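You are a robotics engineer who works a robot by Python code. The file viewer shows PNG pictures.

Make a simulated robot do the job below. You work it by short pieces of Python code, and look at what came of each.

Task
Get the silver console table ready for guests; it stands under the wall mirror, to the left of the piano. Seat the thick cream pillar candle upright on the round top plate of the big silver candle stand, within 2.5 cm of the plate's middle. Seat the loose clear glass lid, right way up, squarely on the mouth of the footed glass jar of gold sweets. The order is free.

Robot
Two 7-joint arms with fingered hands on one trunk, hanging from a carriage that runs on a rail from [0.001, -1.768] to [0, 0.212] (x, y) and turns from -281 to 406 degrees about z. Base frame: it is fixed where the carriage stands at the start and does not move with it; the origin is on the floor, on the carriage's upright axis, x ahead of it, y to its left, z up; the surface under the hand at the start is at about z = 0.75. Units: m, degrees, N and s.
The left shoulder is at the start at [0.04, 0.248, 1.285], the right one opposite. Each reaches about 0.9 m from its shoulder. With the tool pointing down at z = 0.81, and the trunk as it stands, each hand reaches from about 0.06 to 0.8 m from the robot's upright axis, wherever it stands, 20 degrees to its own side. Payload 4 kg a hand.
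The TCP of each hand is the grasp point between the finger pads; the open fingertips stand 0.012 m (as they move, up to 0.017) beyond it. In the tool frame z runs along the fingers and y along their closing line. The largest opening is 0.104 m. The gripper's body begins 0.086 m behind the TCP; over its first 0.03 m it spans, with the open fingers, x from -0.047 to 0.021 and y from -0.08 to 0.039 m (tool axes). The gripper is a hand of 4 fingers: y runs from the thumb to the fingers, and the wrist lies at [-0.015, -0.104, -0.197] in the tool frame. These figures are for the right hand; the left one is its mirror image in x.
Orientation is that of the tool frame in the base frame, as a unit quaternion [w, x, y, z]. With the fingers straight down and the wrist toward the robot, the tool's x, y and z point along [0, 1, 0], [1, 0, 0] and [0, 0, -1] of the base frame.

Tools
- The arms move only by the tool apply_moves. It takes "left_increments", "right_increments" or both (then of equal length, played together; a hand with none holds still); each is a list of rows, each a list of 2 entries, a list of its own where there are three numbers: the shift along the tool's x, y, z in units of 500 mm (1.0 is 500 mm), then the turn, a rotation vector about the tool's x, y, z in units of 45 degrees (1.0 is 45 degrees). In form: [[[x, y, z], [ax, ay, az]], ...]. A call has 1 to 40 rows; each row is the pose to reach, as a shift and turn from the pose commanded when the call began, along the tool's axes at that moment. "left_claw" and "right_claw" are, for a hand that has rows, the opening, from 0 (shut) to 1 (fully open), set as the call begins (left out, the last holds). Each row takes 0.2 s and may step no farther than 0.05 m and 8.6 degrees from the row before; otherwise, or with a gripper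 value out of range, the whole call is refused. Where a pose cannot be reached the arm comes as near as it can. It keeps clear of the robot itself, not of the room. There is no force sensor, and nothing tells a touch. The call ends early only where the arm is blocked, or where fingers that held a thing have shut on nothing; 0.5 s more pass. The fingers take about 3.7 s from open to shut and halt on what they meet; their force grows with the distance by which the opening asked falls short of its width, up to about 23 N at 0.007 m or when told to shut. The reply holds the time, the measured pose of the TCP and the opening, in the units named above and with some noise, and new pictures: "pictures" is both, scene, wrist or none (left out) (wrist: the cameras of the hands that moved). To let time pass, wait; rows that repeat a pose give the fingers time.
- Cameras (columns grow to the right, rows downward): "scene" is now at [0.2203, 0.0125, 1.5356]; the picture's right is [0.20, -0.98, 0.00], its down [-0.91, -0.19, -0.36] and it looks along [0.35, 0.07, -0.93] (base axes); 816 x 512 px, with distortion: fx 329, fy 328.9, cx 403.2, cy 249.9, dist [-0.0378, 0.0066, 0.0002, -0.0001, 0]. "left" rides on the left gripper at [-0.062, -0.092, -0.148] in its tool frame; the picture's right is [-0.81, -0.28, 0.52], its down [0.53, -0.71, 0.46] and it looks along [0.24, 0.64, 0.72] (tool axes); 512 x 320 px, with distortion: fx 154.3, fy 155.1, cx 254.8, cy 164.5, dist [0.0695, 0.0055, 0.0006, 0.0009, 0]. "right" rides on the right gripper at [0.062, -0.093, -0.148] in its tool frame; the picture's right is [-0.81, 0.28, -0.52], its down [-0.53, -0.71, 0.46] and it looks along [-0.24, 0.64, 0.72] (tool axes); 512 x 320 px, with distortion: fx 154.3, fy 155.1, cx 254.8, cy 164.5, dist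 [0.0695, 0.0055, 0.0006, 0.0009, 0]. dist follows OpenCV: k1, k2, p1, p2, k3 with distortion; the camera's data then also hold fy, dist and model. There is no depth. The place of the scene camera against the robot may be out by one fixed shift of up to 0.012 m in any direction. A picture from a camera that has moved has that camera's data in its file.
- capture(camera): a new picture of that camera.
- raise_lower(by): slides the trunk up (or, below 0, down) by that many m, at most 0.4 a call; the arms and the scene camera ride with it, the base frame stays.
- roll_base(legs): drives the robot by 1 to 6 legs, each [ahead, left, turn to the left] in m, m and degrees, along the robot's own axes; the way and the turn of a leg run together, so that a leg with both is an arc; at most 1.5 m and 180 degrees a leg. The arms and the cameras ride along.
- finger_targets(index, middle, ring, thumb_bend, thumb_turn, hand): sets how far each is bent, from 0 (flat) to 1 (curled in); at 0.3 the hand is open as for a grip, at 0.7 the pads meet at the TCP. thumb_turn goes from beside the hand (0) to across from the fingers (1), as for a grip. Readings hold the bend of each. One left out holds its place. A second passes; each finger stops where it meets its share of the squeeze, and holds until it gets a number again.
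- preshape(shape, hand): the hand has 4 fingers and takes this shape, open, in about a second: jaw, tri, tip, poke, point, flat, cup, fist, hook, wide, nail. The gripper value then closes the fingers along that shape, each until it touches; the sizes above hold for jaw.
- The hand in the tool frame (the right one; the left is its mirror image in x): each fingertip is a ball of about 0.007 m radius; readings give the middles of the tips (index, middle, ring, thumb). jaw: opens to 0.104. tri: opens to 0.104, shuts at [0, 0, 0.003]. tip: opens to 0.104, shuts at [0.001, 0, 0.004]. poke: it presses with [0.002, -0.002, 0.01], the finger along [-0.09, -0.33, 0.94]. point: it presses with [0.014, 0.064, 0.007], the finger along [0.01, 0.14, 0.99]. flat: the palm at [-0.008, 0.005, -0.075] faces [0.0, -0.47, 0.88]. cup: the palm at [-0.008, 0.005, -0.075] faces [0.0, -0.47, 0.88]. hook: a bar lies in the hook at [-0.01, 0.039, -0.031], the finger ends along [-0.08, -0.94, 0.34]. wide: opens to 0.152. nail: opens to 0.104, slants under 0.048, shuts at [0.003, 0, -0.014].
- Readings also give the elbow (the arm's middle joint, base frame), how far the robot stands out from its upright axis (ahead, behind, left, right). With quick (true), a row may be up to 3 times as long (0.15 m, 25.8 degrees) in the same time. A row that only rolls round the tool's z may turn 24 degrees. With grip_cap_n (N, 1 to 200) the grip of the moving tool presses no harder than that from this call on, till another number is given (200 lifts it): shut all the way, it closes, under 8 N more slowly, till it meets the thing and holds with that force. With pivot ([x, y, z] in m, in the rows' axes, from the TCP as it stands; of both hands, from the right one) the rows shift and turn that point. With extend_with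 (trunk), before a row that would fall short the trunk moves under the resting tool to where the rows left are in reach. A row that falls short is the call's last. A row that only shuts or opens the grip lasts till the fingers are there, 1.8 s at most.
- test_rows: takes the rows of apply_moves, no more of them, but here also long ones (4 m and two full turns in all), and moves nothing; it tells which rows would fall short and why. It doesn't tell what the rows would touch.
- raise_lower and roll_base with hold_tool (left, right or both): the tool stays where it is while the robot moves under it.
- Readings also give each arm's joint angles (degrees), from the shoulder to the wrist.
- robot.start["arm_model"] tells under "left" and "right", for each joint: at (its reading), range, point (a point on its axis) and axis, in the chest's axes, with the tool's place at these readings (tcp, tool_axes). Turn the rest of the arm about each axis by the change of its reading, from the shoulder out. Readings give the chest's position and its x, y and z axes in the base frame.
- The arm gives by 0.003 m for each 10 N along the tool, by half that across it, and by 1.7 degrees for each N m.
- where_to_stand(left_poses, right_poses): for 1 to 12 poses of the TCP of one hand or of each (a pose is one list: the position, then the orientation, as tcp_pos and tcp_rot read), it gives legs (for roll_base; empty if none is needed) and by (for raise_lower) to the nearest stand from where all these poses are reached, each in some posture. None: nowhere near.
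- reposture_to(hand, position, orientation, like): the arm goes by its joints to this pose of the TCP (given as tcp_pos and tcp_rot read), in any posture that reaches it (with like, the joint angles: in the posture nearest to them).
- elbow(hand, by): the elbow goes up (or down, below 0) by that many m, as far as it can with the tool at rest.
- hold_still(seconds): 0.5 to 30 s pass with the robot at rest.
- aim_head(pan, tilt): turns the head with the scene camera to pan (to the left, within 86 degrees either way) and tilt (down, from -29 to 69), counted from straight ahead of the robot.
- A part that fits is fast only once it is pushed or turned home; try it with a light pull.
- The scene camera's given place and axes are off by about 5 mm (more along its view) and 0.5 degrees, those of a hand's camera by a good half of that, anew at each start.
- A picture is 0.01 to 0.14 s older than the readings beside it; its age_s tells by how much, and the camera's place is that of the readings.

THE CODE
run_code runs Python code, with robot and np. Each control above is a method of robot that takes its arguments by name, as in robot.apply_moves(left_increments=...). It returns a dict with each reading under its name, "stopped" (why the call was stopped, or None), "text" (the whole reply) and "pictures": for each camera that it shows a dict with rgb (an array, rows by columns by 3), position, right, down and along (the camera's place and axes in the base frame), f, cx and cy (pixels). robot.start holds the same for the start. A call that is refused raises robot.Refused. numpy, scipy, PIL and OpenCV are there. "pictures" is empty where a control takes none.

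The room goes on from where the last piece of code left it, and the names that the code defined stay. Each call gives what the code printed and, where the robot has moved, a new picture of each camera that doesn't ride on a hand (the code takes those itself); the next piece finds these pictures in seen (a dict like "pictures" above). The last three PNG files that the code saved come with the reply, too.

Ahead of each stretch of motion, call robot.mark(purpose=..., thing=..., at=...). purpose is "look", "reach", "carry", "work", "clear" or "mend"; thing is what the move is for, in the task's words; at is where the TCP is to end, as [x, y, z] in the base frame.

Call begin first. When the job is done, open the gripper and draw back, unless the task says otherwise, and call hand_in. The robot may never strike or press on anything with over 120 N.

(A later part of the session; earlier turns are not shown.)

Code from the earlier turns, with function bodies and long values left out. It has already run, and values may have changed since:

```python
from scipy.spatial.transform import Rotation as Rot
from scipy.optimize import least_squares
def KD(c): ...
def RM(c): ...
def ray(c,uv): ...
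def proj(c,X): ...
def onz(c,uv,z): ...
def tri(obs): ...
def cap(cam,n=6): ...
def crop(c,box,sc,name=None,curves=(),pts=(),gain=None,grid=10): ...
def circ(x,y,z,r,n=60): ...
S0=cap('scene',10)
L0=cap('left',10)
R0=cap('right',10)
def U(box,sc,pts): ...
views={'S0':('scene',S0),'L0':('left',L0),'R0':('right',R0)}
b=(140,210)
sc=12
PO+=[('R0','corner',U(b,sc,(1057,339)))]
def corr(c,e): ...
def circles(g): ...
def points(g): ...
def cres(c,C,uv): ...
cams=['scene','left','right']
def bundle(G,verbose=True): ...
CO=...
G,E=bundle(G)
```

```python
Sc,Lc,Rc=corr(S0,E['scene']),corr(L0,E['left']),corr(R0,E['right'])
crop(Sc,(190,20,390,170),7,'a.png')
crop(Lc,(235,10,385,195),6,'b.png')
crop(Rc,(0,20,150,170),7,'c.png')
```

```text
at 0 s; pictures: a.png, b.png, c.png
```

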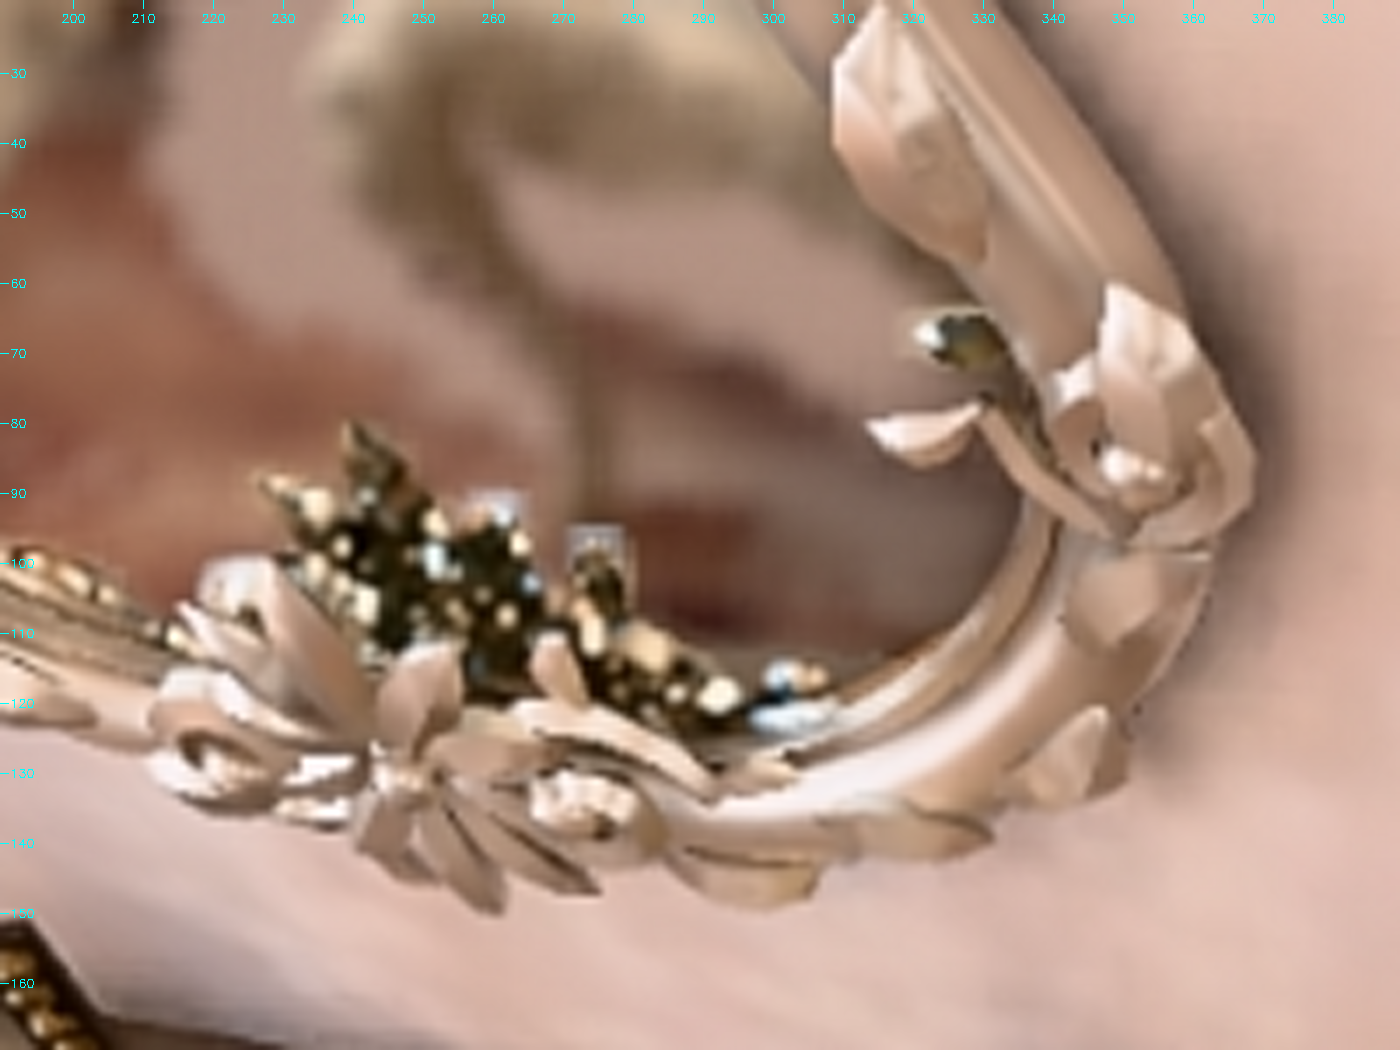

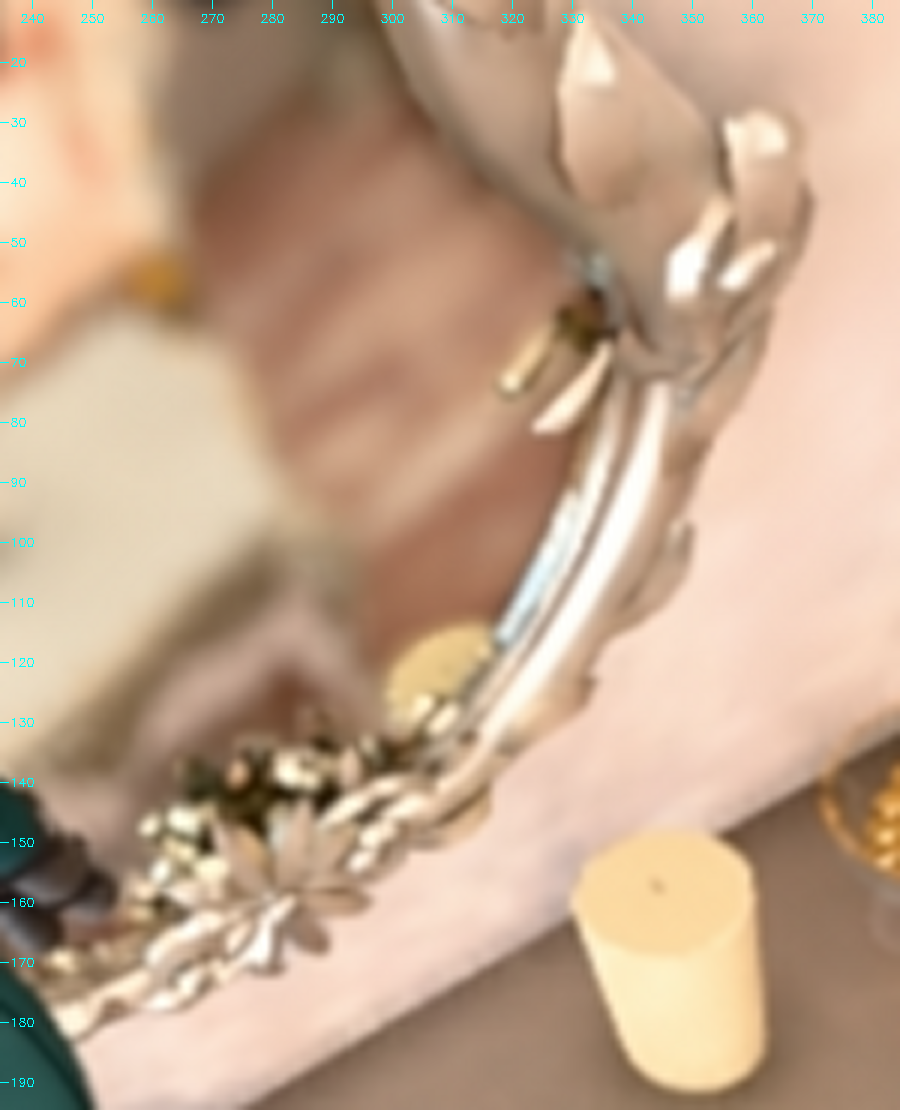

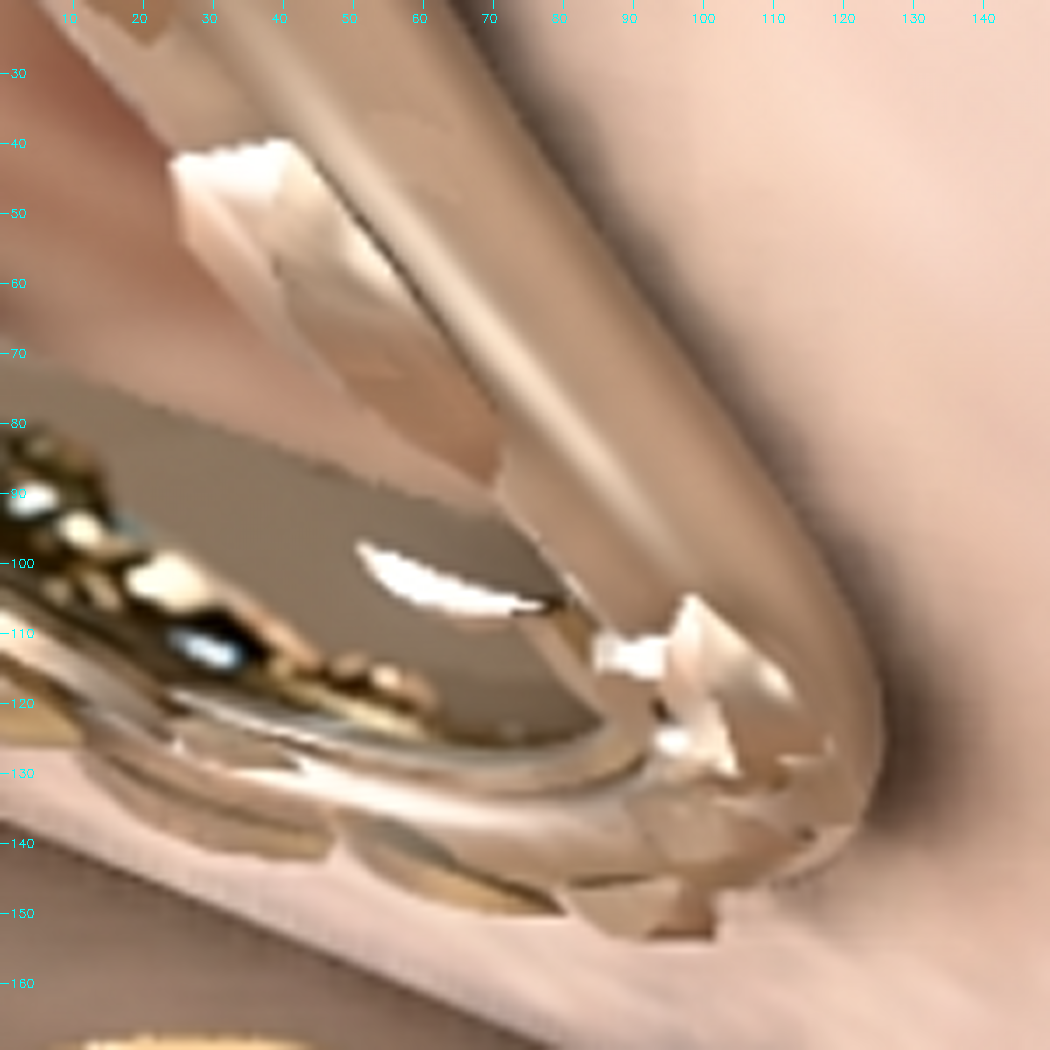

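```python
print('flower',tri([(Sc,(247,130)),(Lc,(281.5,158))]))
print('leaf tip',tri([(Sc,(313.5,80.5)),(Lc,(323.5,81.5)),(Rc,(50.5,97))]))
print('leaf top',tri([(Sc,(348,60.5)),(Lc,(356,29.5)),(Rc,(98,104.5))]))
print('ball',tri([(Sc,(273,134)),(Lc,(297,150))]))
print('low leaf',tri([(Sc,(331,138)),(Rc,(80,150))]))
print('low leaf2',tri([(Sc,(305,147)),(Rc,(46,142))]))
print('frame small top right',tri([(Sc,(193.5,151.5)),(Lc,(256,199.5))]))
print('frame small bot right',tri([(Sc,(227,197)),(Lc,(279.5,215))]))
print('frame small bot left',onz(Sc,(184,208),.76))
print('frame big tr',tri([(Sc,(86,119)),(Lc,(199,225))]), 'br',tri([(Sc,(155,189)),(Lc,(241,240))]),'bl',tri([(Sc,(95,206)),(Lc,(220,274))]))

def Rq(q): return Rot.from_quat([q[1],q[2],q[3],q[0]])
def qR(R): q=R.as_quat(); return [q[3],q[0],q[1],q[2]]
DOWN=Rot.from_matrix(np.array([[0,1,0],[1,0,0],[0,0,-1.]]).T)
def ori(yaw=0,pitch=0,roll=0):
    # pitch>0: fingers swing toward tool +y (forward); roll about tool y
    return Rot.from_euler('z',yaw,degrees=True)*DOWN*Rot.from_euler('x',-pitch,degrees=True)*Rot.from_euler('y',roll,degrees=True)
print(ori(0,20).as_matrix()[:,2], ori(0,0,20).as_matrix()[:,2])
last=robot.start
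cmd={h:(np.array(last[h+'_tcp_pos']),Rq(last[h+'_tcp_rot'])) for h in('left','right')}
from scipy.interpolate import PchipInterpolator
from scipy.spatial.transform import Slerp
def path(start,wps,step=.03,ang=6,n=None):
    P=np.array([start[0]]+[w[0] for w in wps],float);Rs=Rot.concatenate([start[1]]+[w[1] for w in wps])
    d=np.maximum(np.linalg.norm(np.diff(P,axis=0),axis=1)/step,np.degrees((Rs[:-1].inv()*Rs[1:]).magnitude())/ang)+1e-6
    s=np.r_[0,np.cumsum(d)]; n=n or max(2,int(np.ceil(s[-1]*1.15)))
    u=np.arange(1,n+1)/n; u=u-.22*np.sin(2*np.pi*u)/(2*np.pi)*1.5
    t=np.clip(u*s[-1],0,s[-1])
    return list(zip(PchipInterpolator(s,P)(t),Slerp(s,Rs)(t)))
def rows(start,poses):
    p0,R_=start
    return [[(R_.inv().apply(p-p0)/.5).tolist(),(np.degrees((R_.inv()*R).as_rotvec())/45).tolist()] for p,R in poses]
def test(h,wps):
    r=robot.test_rows(**{h+'_increments':rows(cmd[h],[(np.array(p),R) for p,R in wps])}); print(r['text']); return r
def show(r,h):
    print('t',r['t'],'stopped',r['stopped'])
    for k in['tcp_pos','tcp_rot','opening','bend','fingertips','joint angles','elbow']: print(' ',k,r[h+'_'+k])
    print('  chest',r['chest position'],'cmd err',np.array(r[h+'_tcp_pos'])-cmd[h][0],np.degrees((Rq(r[h+'_tcp_rot'])*cmd[h][1].inv()).as_rotvec()))
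def go(h,wps,claw=None,step=.03,ang=6,n=None,**kw):
    global last
    ps=path(cmd[h],wps,step,ang,n)
    a={h+'_increments':rows(cmd[h],ps)}
    if claw is not None:a[h+'_claw']=claw
    r=robot.apply_moves(**a,**kw); cmd[h]=ps[-1]; last=r; show(r,h)
    if r['stopped']: print(r['text'])
    return r
for yaw,pit,rol in[(0,0,0),(30,0,0),(60,0,0),(90,0,0)]:
    R=ori(yaw,pit,rol);print(yaw,pit,rol)
    test('right',[((.50,.12,1.15),R),((.52,.2735,1.0),R),((.533,.2735,.91),R),((.52,.2735,1.0),R),((.5,.1,1.2),R),((.535,-.069,1.2),R),((.535,-.069,1.168),R)])
```

```text
flower (array([0.6013, 0.4189, 1.0065]), [array([-0., -1.]), array([0.4, 0.5])])
leaf tip (array([0.6156, 0.2474, 1.1417]), [array([-0.2,  0.1]), array([-0.2, -0.2]), array([0.3, 0.6])])
leaf top (array([0.6132, 0.1805, 1.192 ]), [array([ 0.1, -0.5]), array([-0.2,  0.1]), array([-0.3,  0.5])])
ball (array([0.6054, 0.3675, 0.9977]), [array([-0. ,  0.3]), array([-0.1, -0.2])])
low leaf (array([0.6117, 0.2424, 1.0075]), [array([0.5, 0.4]), array([-0.6, -0.5])])
low leaf2 (array([0.6131, 0.3107, 0.9614]), [array([0.2, 0.2]), array([-0.3, -0.3])])
frame small top right (array([0.5766, 0.5811, 0.9209]), [array([-0.2,  1.1]), array([-0.3, -0.6])])
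frame small bot right (array([0.5467, 0.5658, 0.7687]), [array([-0.5,  1.3]), array([-0.3, -0.9])])
frame small bot left [0.4993 0.6745 0.76  ]
frame big tr (array([0.5677, 0.7895, 0.9909]), [array([-0.1,  1.5]), array([-0.3, -0.8])]) br (array([0.5308, 0.7721, 0.7699]), [array([-0.5,  0.9]), array([-0.1, -0.7])]) bl (array([0.445 , 0.8869, 0.7908]), [array([-0.1,  0.1]), array([ 0. , -0.1])])
[ 0.342   0.     -0.9397] [ 0.      0.342  -0.9397]
0 0 0
right hand would fall short: row 2, 3, 4 (row 2: joint 2 at its end (1 is at the shoulder); short by 0.012 m and 0.0 degrees; another posture of the arm reaches the last pose; with extend_with the robot looks for a place from which the rows are in reach)
right fingertips at the last pose, as now bent (base frame): [[0.593, -0.064, 1.165], [0.594, -0.081, 1.164], [0.594, -0.098, 1.168], [0.476, -0.07, 1.166]]
30 0 0
every row is in reach
right fingertips at the last pose, as now bent (base frame): [[0.583, -0.035, 1.165], [0.592, -0.05, 1.164], [0.601, -0.064, 1.168], [0.484, -0.099, 1.166]]
60 0 0
every row is in reach
right fingertips at the last pose, as now bent (base frame): [[0.559, -0.016, 1.165], [0.574, -0.024, 1.164], [0.589, -0.033, 1.168], [0.506, -0.121, 1.166]]
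90 0 0
right hand would fall short: row 3 (row 3: joint 2 at its end (1 is at the shoulder); short by 0.027 m and 0.0 degrees; another posture of the arm reaches the last pose; with extend_with the robot looks for a place from which the rows are in reach)
right fingertips at the last pose, as now bent (base frame): [[0.529, -0.012, 1.165], [0.546, -0.011, 1.164], [0.563, -0.011, 1.168], [0.536, -0.129, 1.166]]
at 0 s; pictures: scene
```

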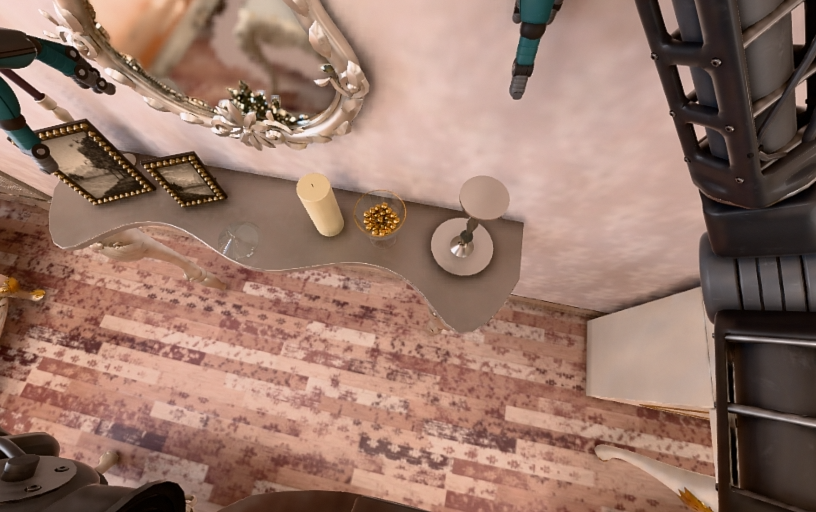

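```python
HP=np.array([[.006,.059,.003,.008],[.011,.055,-.045,.011],[.012,.028,-.088,.012],[-.011,.059,.004,.008],[-.011,.064,-.045,.011],[-.011,.03,-.085,.012],[-.028,.06,0,.008],[-.033,.06,-.047,.011],[-.036,.027,-.09,.012],[0,-.06,.002,.008],[.003,-.057,-.03,.011],[0,-.05,-.1,.022],[-.012,-.02,-.12,.035],[-.015,-.104,-.197,.05],[.062,-.093,-.148,.03]])
def hp(h,p,R):
    Q=HP[:,:3]*([1,1,1] if h=='right' else [-1,1,1]); return R.apply(Q)+p,HP[:,3]
gp=np.array([.533,.2735,.912]);pp=np.array([.535,-.069,1.172])
for h,opts in [('right',[(60,0),(60,15),(70,15),(75,10),(60,25),(45,20),(0,-30),(-15,-30),(-30,-30),(-15,-45),(-30,-45),(-45,-45),(0,-45)]),('left',[(45,-30),(60,-20),(30,-35)])]:
  for yaw,lean in opts:
    R=ori(yaw,0,-lean if h=='right' else lean)
    X,r=hp(h,gp,R)
    t=robot.test_rows(**{h+'_increments':rows(cmd[h],[(gp+[-.02,0,.1],R),(gp,R)])})['text'].split('\n')[0]
    print(h,yaw,lean,'maxX %.3f'%np.max(X[:,0]+r),'wrist',X[13],t[:130])
```

```text
right 60 0 maxX 0.603 wrist [0.494  0.1759 1.109 ] every row is in reach
right 60 15 maxX 0.594 wrist [0.4494 0.2017 1.1062] every row is in reach
right 70 15 maxX 0.587 wrist [0.4631 0.1883 1.1062] every row is in reach
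right 75 10 maxX 0.583 wrist [0.4873 0.1781 1.1086] every row is in reach
right 60 25 maxX 0.593 wrist [0.4207 0.2183 1.0969] every row is in reach
right 45 20 maxX 0.602 wrist [0.4218 0.2376 1.1022] right hand would fall short: row 2 (row 2: joint 2 at its end (1 is at the shoulder); short by 0.006 m and 0.0 degrees; the last p
right 0 -30 maxX 0.608 wrist [0.429  0.162  1.0751] every row is in reach
right -15 -30 maxX 0.600 wrist [0.4037 0.1927 1.0751] every row is in reach
right -30 -30 maxX 0.595 wrist [0.3872 0.2289 1.0751] every row is in reach
right -15 -45 maxX 0.600 wrist [0.3937 0.1556 1.0407] every row is in reach
right -30 -45 maxX 0.595 wrist [0.368  0.1957 1.0407] every row is in reach
right -45 -45 maxX 0.587 wrist [0.3535 0.241  1.0407] every row is in reach
right 0 -45 maxX 0.608 wrist [0.429  0.1236 1.0407] every row is in reach
left 45 -30 maxX 0.587 wrist [0.3806 0.2788 1.0751] every row is in reach
left 60 -20 maxX 0.576 wrist [0.4104 0.2242 1.092 ] every row is in reach
left 30 -35 maxX 0.595 wrist [0.3803 0.33   1.0648] every row is in reach
at 0 s; pictures: scene
```

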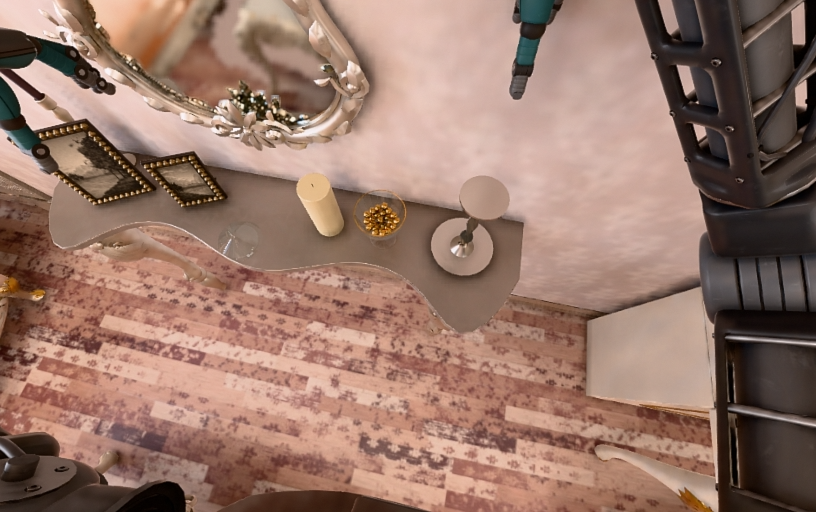

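```python
Rg=ori(-40,0,45); tz=Rg.apply([0,0,1]); print(tz)
gp=np.array([.5333,.2735,.905]); pp=np.array([.5346,-.069,1.168])
pre=gp-.09*tz
mid=(np.array([.475,.10,1.13]),ori(-20,0,24))
t=test('right',[mid,(pre,Rg),(gp,Rg),(gp+[-.01,0,.05],Rg),((.46,.17,1.13),Rg),((.5,.02,1.21),Rg),(pp+[0,0,.03],Rg),(pp,Rg),(pp-.1*tz,Rg)])
if t['text'].startswith('every'):
    robot.mark(purpose='reach',thing='thick cream pillar candle',at=gp.tolist())
    r=go('right',[mid,(pre,Rg)],claw=1.0)
    R1=cap('right');S1=cap('scene')
    C=circles(G)
    crop(corr(R1,E['right']),(0,0,512,320),3,'a.png',curves=[circ(*C[k]) for k in('ctop','cbot','rim','lid')],grid=20)
```

```text
[ 0.4545  0.5417 -0.7071]
every row is in reach
right fingertips at the last pose, as now bent (base frame): [[0.538, -0.156, 1.241], [0.532, -0.166, 1.228], [0.522, -0.177, 1.219], [0.445, -0.085, 1.237]]
t 3.9 stopped None
  tcp_pos [0.4909, 0.2237, 0.9678]
  tcp_rot [-0.164, 0.837, 0.391, 0.346]
  opening 0.1039
  bend [0.3, 0.3, 0.3, 0.3, 0.97]
  fingertips [[0.0058, 0.0571, 0.0032], [-0.0102, 0.059, 0.004], [-0.0282, 0.0595, -0.0003], [-0.0005, -0.0596, 0.0023]]
  joint angles [57.0, -7.2, -91.2, 85.3, 1.6, -89.7, 148.4]
  elbow [0.3059, -0.177, 1.1131]
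  chest [-0.001, -0.0002, 1.2853] cmd err [-0.0015 -0.001  -0.0008] [0.1648 0.1582 0.1728]
at 4 s; pictures: scene, a.png
```

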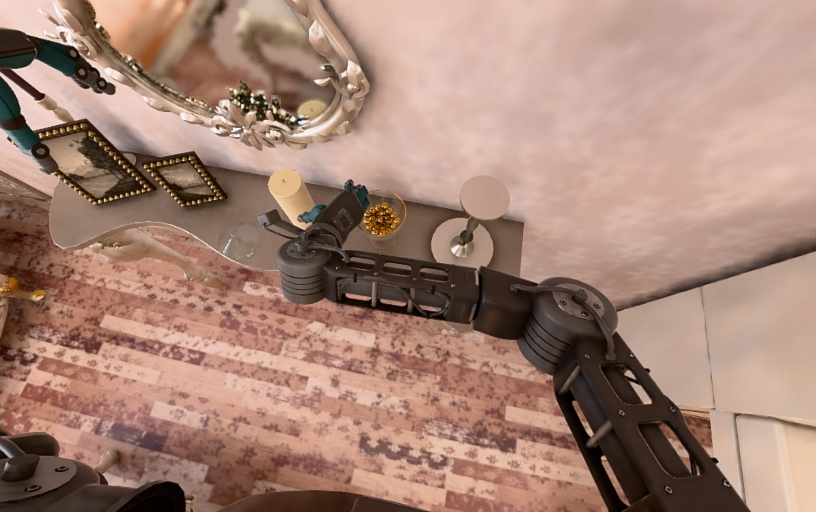

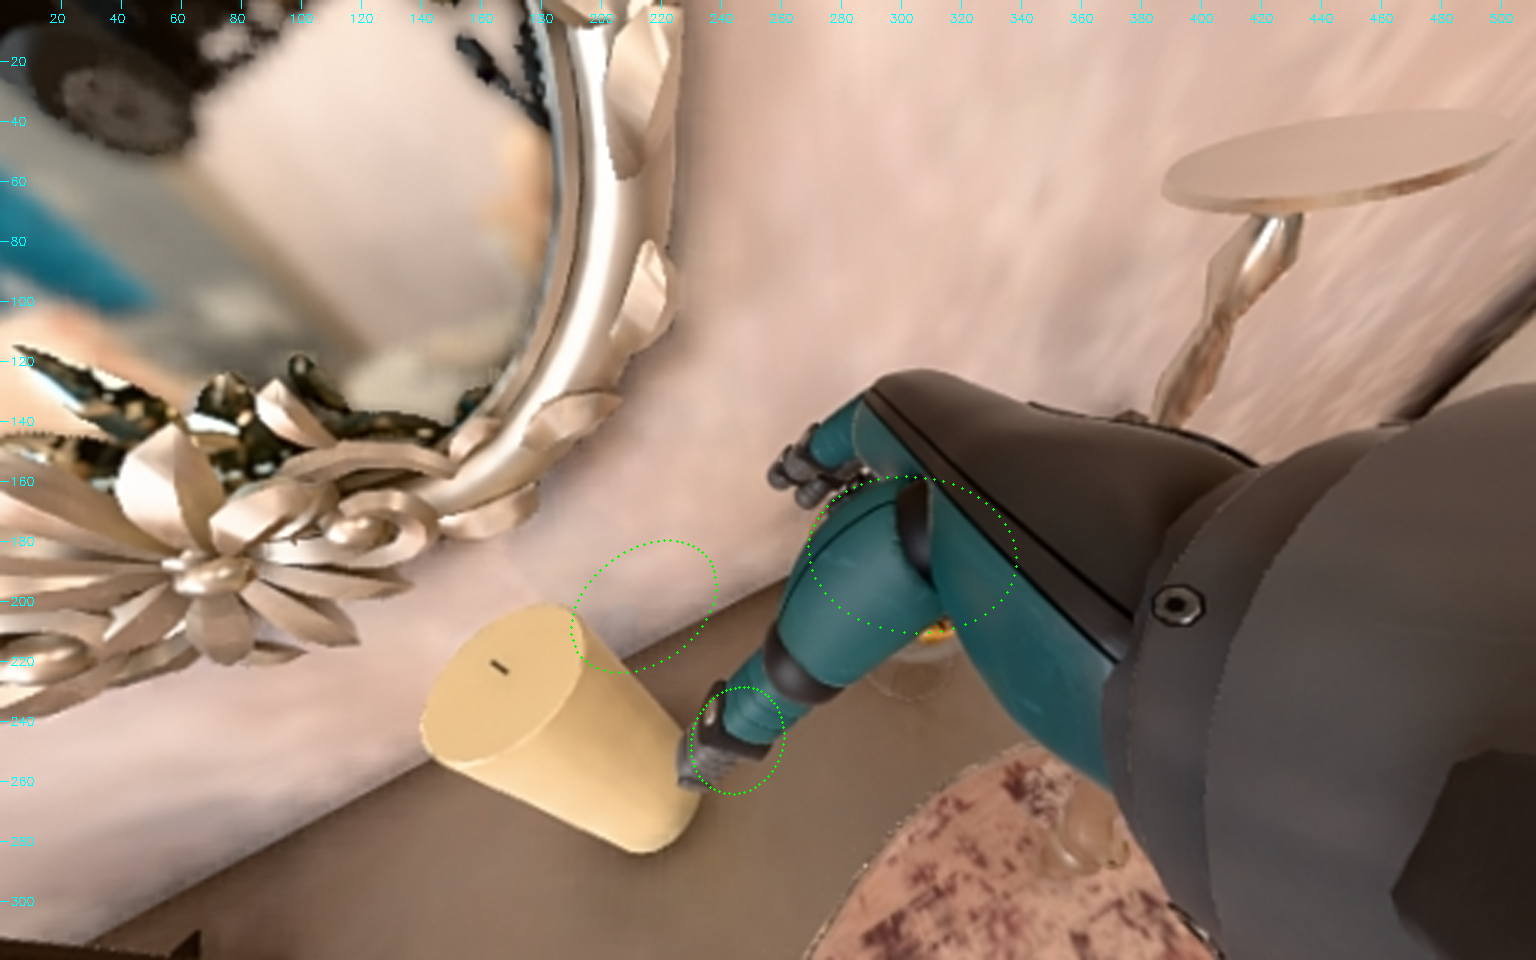

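```python
L1=cap('left');R1=cap('right');S1=cap('scene')
d=np.abs(S1['rgb'].astype(float)-S0['rgb']).sum(2)
cv=[circ(*C[k]) for k in C]
crop(corr(S1,E['scene']),(130,140,540,290),4,'a.png',curves=cv,grid=20)
crop(corr(R1,E['right']),(130,190,250,295),10,'b.png')
crop(corr(L1,E['left']),(285,140,375,260),9,'c.png',curves=cv)
```

```text
at 4 s; pictures: a.png, b.png, c.png
```

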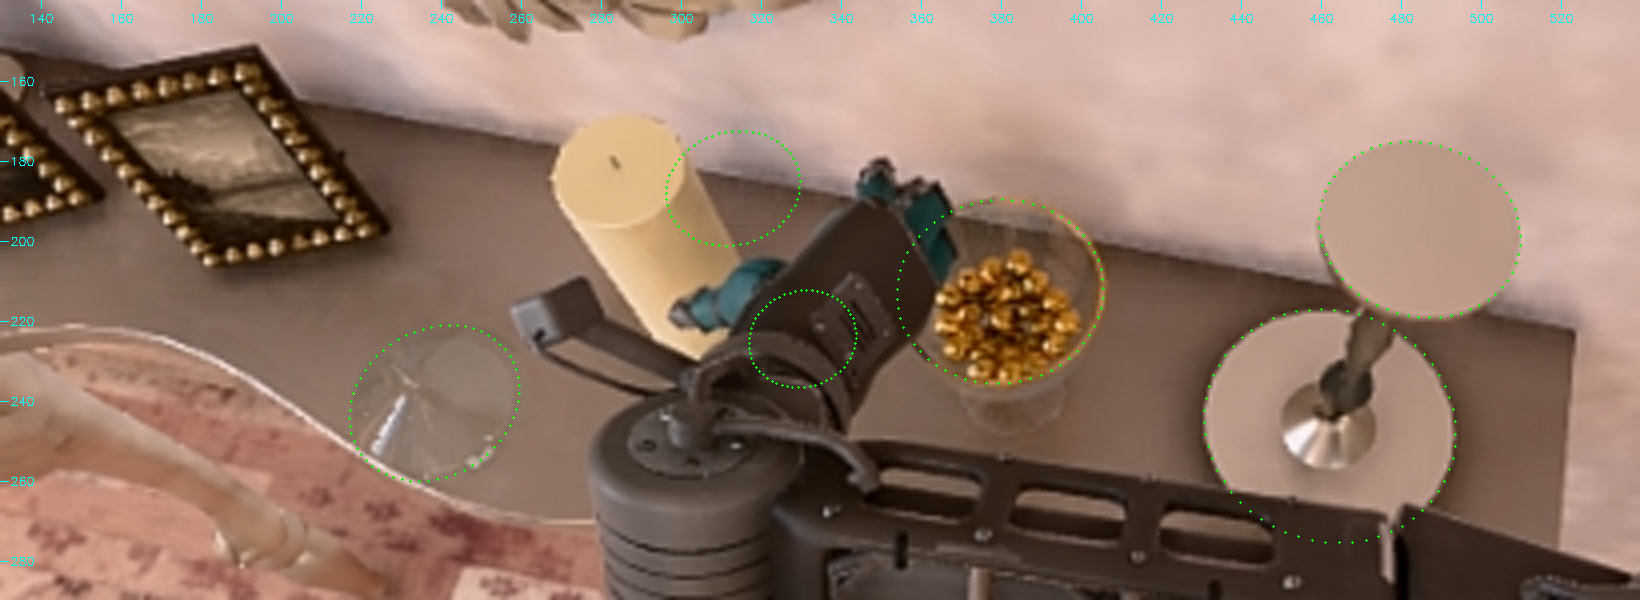

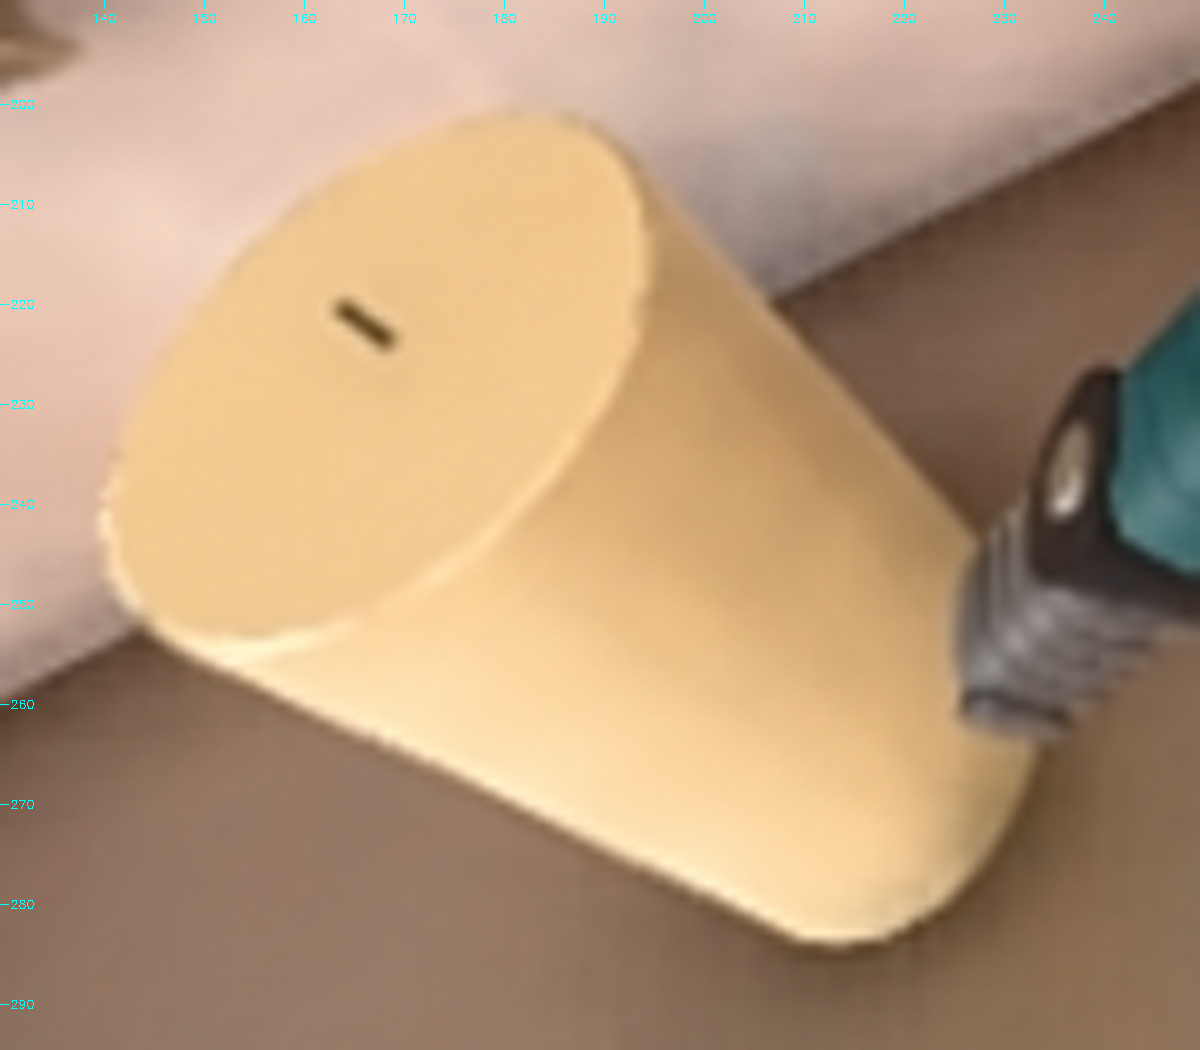

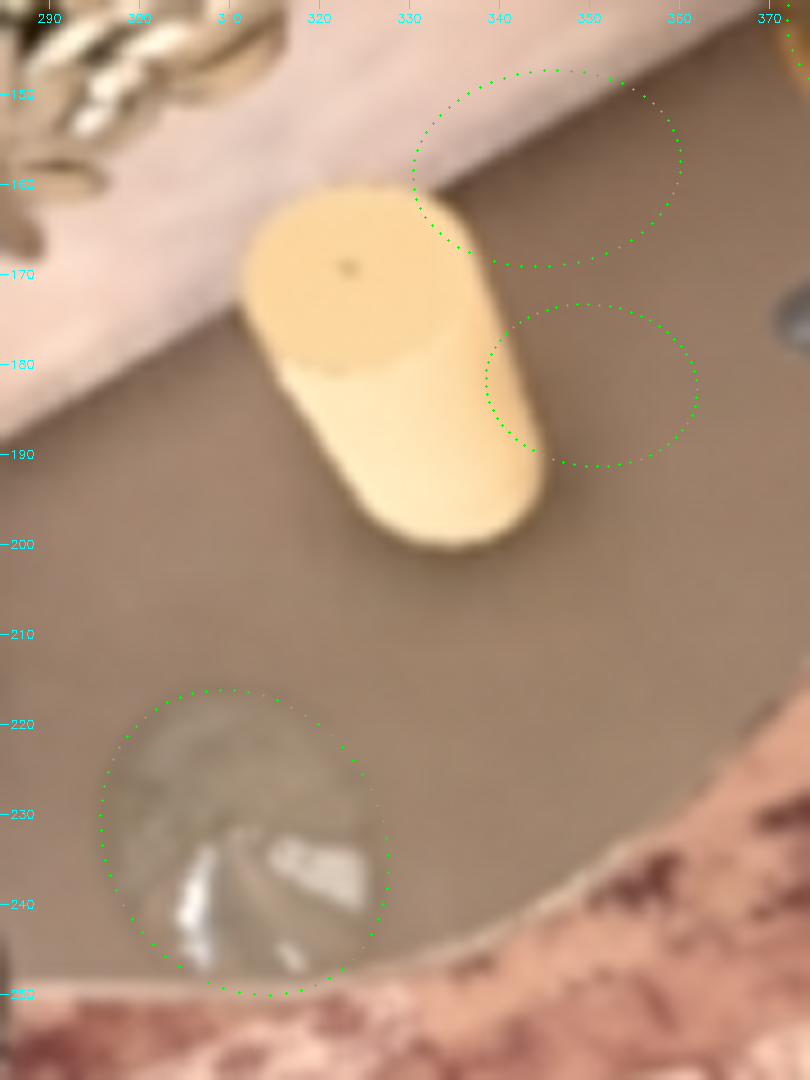

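```python
crop(S1,(255,160,335,240),12,'a.png')
crop(corr(R1,E['right']),(375,25,512,95),10,'b.png',curves=[circ(*C['plate'])])
```

```text
at 4 s; pictures: a.png, b.png
```

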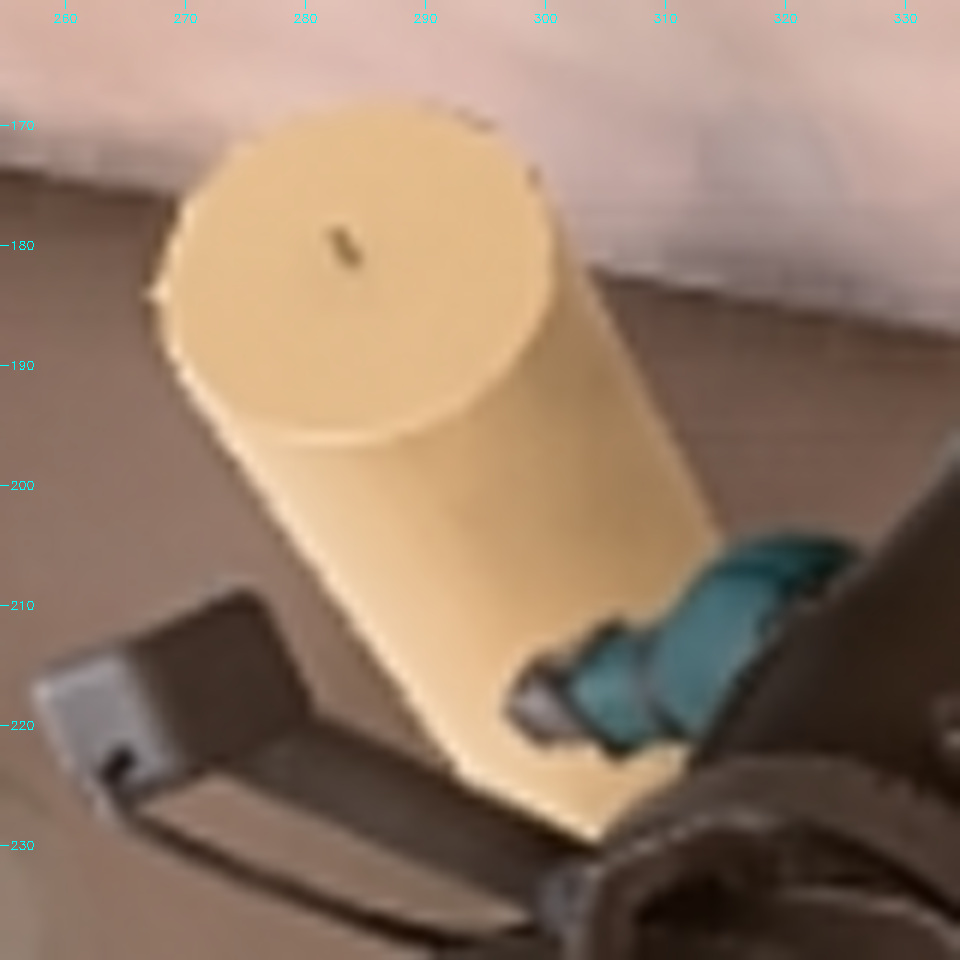

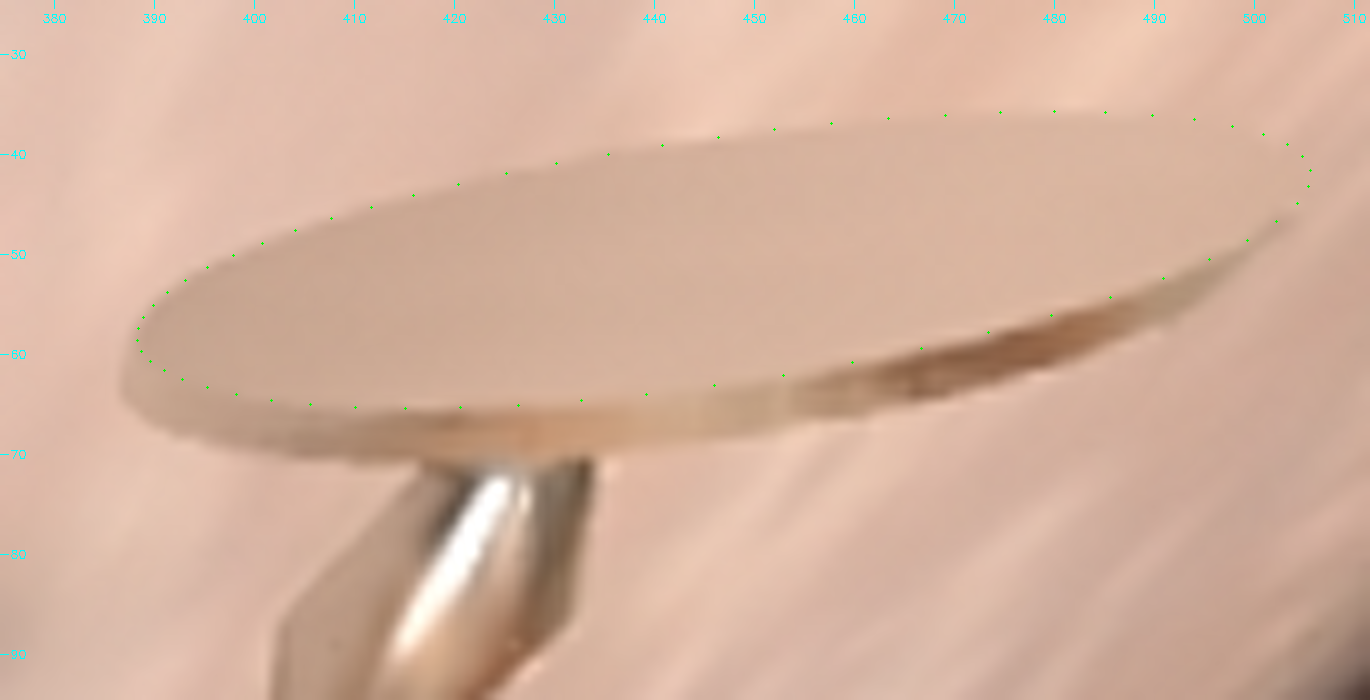

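```python
views.update(S1=('scene',S1),L1=('left',L1),R1=('right',R1))
b=(130,190);sc=10
CO+=[('R1','ctop2',U(b,sc,[(104,510),(140,395),(220,275),(330,178),(450,122),(550,112),(620,155),(650,260),(605,400),(500,530),(370,615),(240,645),(140,610)]))]
CO+=[('R1','cbot2',U(b,sc,[(800,938),(850,944),(920,918),(985,855),(1030,775)]))]
PO+=[('R1','wick2',U(b,sc,(365,325)))]
b=(285,140);sc=9
CO+=[('L1','ctop2',U(b,sc,[(242,280),(270,222),(350,185),(430,192),(474,245),(455,320),(390,365),(320,372),(262,340)]))]
CO+=[('L1','cbot2',U(b,sc,[(375,520),(410,542),(455,548),(505,533),(540,490)]))]
PO+=[('L1','wick2',U(b,sc,(348,268)))]
b=(255,160);sc=12
CO+=[('S1','ctop2',U(b,sc,[(158,300),(195,195),(280,125),(390,100),(490,130),(550,230),(520,340),(440,412),(330,440),(220,412)]))]
PO+=[('S1','wick2',U(b,sc,(345,248)))]
b=(375,25);sc=10
CO+=[('R1','plate',U(b,sc,[(135,335),(180,280),(330,216),(560,162),(830,124),(1050,113),(1230,128),(1308,175),(1245,243),(1110,300),(920,350),(700,388),(460,410),(280,403)]))]
_c0=circles;_p0=points
def circles(g):
    d=_c0(g); d.update(ctop2=(g['c2x'],g['c2y'],g['ct'],g['cr']),cbot2=(g['c2x'],g['c2y'],g['tz'],g['cr'])); return d
def points(g):
    d=_p0(g); d.update(wick2=(g['c2x'],g['c2y'],g['wz'])); return d
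G.update(c2x=.533,c2y=.335)
G,E=bundle(G)
gp=np.array([G['c2x'],G['c2y'],.905])
for yaw,ln in[(-45,45),(-40,45),(-35,45),(-30,45),(-30,50),(-25,50)]:
    R=ori(yaw,0,ln);X,r=hp('right',gp,R);print(yaw,ln,np.c_[X[:9,0]+r[:9],X[:9,2]][[0,1,2,3,4,5]].tolist())
    test('right',[(gp-.07*R.apply([0,0,1]),R),(gp,R),(gp+[-.01,-.01,.05],R)])
```

```text
S0 ctop 0.14; S0 cbot 0.14; S0 rim 0.23; S0 plate 0.17; S0 base 0.25; L0 ctop 0.4; L0 cbot 0.49; L0 rim 0.31; L0 base 0.53; L0 plate 0.35; R0 ctop 0.33; R0 cbot 0.28; R0 rim 0.3; R0 plate 0.33; R0 base 0.19; S0 lid 0.56; L0 lid 0.46; R1 ctop2 0.32; R1 cbot2 0.24; L1 ctop2 0.37; L1 cbot2 0.4; S1 ctop2 0.16; R1 plate 0.13; S0 wick [0.12 0.15]; S0 corner [-0.08 -0.02]; L0 wick [ 0.03 -0.08]; L0 corner [0.06 0.42]; R0 wick [-0.08  0.26]; R0 corner [ 0.59 -0.02]; R1 wick2 [ 0.04 -0.24]; L1 wick2 [ 0.12 -0.04]; S1 wick2 [-0.17  0.07]; 
{'cx': (0.535, 0.0017), 'cy': (0.2753, 0.0013), 'ct': (0.9383, 0.0034), 'cr': (0.035, 0.0003), 'tz': (0.7554, 0.0047), 'jx': (0.5296, 0.0017), 'jy': (0.1326, 0.0018), 'jz': (0.8897, 0.0037), 'jr': (0.0569, 0.0004), 'sx': (0.5354, 0.0016), 'sy': (-0.0685, 0.0028), 'sz': (1.0178, 0.0029), 'sr': (0.0456, 0.0003), 'bz': (0.7819, 0.0044), 'br': (0.0779, 0.0005), 'wz': (0.9446, 0.0034), 'kx': (0.645, 0.0022), 'ky': (-0.2222, 0.0039), 'lx': (0.4371, 0.0021), 'ly': (0.4854, 0.0022), 'lz': (0.7736, 0.0055), 'lr': (0.0535, 0.0006), 'c2x': (0.5333, 0.0018), 'c2y': (0.3388, 0.0012)}
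scene [-0.0067  0.0112 -0.004 ] [-0.13  0.34 -0.11]
left [-0.0011  0.0007 -0.0008] [-0.01  0.28  0.14]
right [-0.0007 -0.0016  0.0027] [-0.13  0.26 -0.37]
-45 45 [[0.5874807457525424, 0.9071213203435596], [0.5661523186277962, 0.9445979797464467], [0.5270604355357594, 0.9757106781186548], [0.5794807457525424, 0.8943933982822018], [0.5615162796584752, 0.9290416305603426], [0.5184746490981326, 0.9573259018078045]]
right hand would fall short: row 1, 2, 3 (row 1: joint 2 at its end (1 is at the shoulder); short by 0.011 m and 1.0 degrees; no clear posture reaches the last pose from here; it does with the tool turned by [7.0, 8.0, 11.0] degrees about the base axes; with extend_with the robot looks for a place from which the rows are in reach)
right fingertips at the last pose, as now bent (base frame): [[0.569, 0.291, 0.957], [0.561, 0.283, 0.944], [0.551, 0.272, 0.935], [0.482, 0.371, 0.953]]
-40 45 [[0.5905487431056042, 0.9071213203435596], [0.5709402277932304, 0.9445979797464467], [0.5321672097667922, 0.9757106781186548], [0.5832764314628515, 0.8943933982822018], [0.5678351992725162, 0.9290416305603426], [0.5246089090995892, 0.9573259018078045]]
right hand would fall short: row 2, 3 (row 2: joint 2 at its end (1 is at the shoulder); short by 0.065 m and 0.0 degrees; no clear posture reaches the last pose from here; it does with the tool turned by [7.0, 8.0, 11.0] degrees about the base axes; with extend_with the robot looks for a place from which the rows are in reach)
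right fingertips at the last pose, as now bent (base frame): [[0.572, 0.296, 0.957], [0.565, 0.286, 0.944], [0.556, 0.275, 0.935], [0.479, 0.367, 0.953]]
-35 45 [[0.5932416343646404, 0.9071213203435596], [0.5755250953175609, 0.9445979797464467], [0.5373736390395073, 0.9757106781186548], [0.5867523577618782, 0.8943933982822018], [0.5739747083873639, 0.9290416305603426], [0.5309003473746325, 0.9573259018078045]]
right hand would fall short: row 2, 3 (row 2: joint 2 at its end (1 is at the shoulder); short by 0.044 m and 0.0 degrees; no clear posture reaches the last pose from here; it does with the tool turned by [6.0, 9.0, 11.0] degrees about the base axes; with extend_with the robot looks for a place from which the rows are in reach)
right fingertips at the last pose, as now bent (base frame): [[0.574, 0.3, 0.957], [0.569, 0.29, 0.944], [0.56, 0.278, 0.935], [0.475, 0.363, 0.953]]
-30 45 [[0.5955389250011575, 0.9071213203435596], [0.5798720275905089, 0.9445979797464467], [0.5426400992834116, 0.9757106781186548], [0.5898820707516651, 0.8943933982822018], [0.5798880816315168, 0.9290416305603426], [0.537301082279115, 0.9573259018078045]]
right hand would fall short: row 2, 3 (row 2: joint 2 at its end (1 is at the shoulder); short by 0.026 m and 0.0 degrees; another posture of the arm reaches the last pose; with extend_with the robot looks for a place from which the rows are in reach)
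right fingertips at the last pose, as now bent (base frame): [[0.576, 0.304, 0.957], [0.572, 0.294, 0.944], [0.564, 0.281, 0.935], [0.473, 0.358, 0.953]]
-30 50 [[0.595434373979556, 0.9076679038296542], [0.5781921747537792, 0.942351931310203], [0.5396609271293846, 0.9707578429698432], [0.59035370151878, 0.8940023606869452], [0.5789157396812872, 0.9254989535615855], [0.5351499870902368, 0.9512104579490471]]
right hand would fall short: row 2, 3 (row 2: joint 2 at its end (1 is at the shoulder); short by 0.019 m and 0.0 degrees; another posture of the arm reaches the last pose; with extend_with the robot looks for a place from which the rows are in reach)
right fingertips at the last pose, as now bent (base frame): [[0.576, 0.304, 0.957], [0.572, 0.295, 0.944], [0.565, 0.283, 0.933], [0.473, 0.359, 0.953]]
-25 50 [[0.5973347609042448, 0.9076679038296542], [0.5825280688610499, 0.942351931310203], [0.5454084044417508, 0.9707578429698432], [0.5930403909765507, 0.8940023606869452], [0.5847084557343477, 0.9254989535615855], [0.5419442161364191, 0.9512104579490471]]
right hand would fall short: row 2 (row 2: joint 2 at its end (1 is at the shoulder); short by 0.006 m and 0.0 degrees; another posture of the arm reaches the last pose; with extend_with the robot looks for a place from which the rows are in reach)
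right fingertips at the last pose, as now bent (base frame): [[0.578, 0.309, 0.957], [0.575, 0.299, 0.944], [0.569, 0.287, 0.933], [0.47, 0.354, 0.953]]
at 4 s; pictures: scene
```

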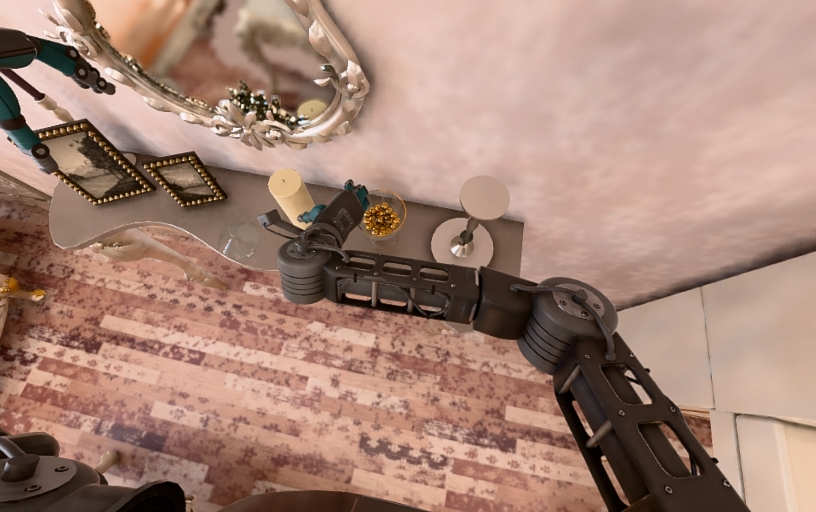

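```python
gp=np.array([G['c2x'],G['c2y'],.902])
robot.mark(purpose='reach',thing='thick cream pillar candle',at=gp.tolist())
r=robot.roll_base(legs=[[0,.066,0]]); last=r
print(r['text'])
R2=cap('right');S2=cap('scene');L2=cap('left')
C=circles(G);cv=[circ(*C[k]) for k in C if k not in('ctop','cbot')]
crop(corr(R2,E['right']),(0,0,512,320),3,'a.png',curves=cv,grid=20)
crop(corr(S2,E['scene']),(150,140,560,290),4,'b.png',curves=cv,grid=20)
```

```text
t: 5.1
left_tcp_pos: [0.3957, 0.5107, 1.2407]
left_tcp_rot: [0.0, 0.706, 0.708, 0.0]
left_opening: 0.104
left_shape: jaw
left_bend: [0.3, 0.3, 0.3, 0.3, 0.97]
left_fingertips: [[-0.0058, 0.058, 0.0027], [0.0105, 0.0592, 0.0041], [0.0283, 0.0602, -0.0001], [0.0001, -0.0591, 0.0017]]
left_joint angles: [8.5, 65.3, 35.3, 125.7, 74.5, -105.9, 20.3]
left_elbow: [0.0862, 0.6112, 1.1688]
right_tcp_pos: [0.4919, 0.2894, 0.9674]
right_tcp_rot: [-0.164, 0.837, 0.391, 0.345]
right_opening: 0.1039
right_shape: jaw
right_bend: [0.3, 0.3, 0.3, 0.3, 0.97]
right_fingertips: [[0.0058, 0.0571, 0.0032], [-0.0102, 0.059, 0.004], [-0.0282, 0.0595, -0.0003], [-0.0005, -0.0596, 0.0023]]
right_joint angles: [57.0, -7.2, -91.1, 85.4, 1.7, -89.7, 148.3]
right_elbow: [0.3093, -0.113, 1.1118]
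trunk travel left (down, up): [-0.407, 0.356]
robot x, y, heading: [0.0035, 0.0642, 0.2]
stands out: [0.552, 0.094, 0.626, 0.311]
chest position: [-0.0003, 0.0646, 1.2844]
chest axes: [[1.0, 0.0, 0.0], [0.0, 1.0, 0.0006], [0.0, -0.0006, 1.0]]
head pan, tilt: [11.7, 68.8]
at 5 s; pictures: scene, a.png, b.png
```

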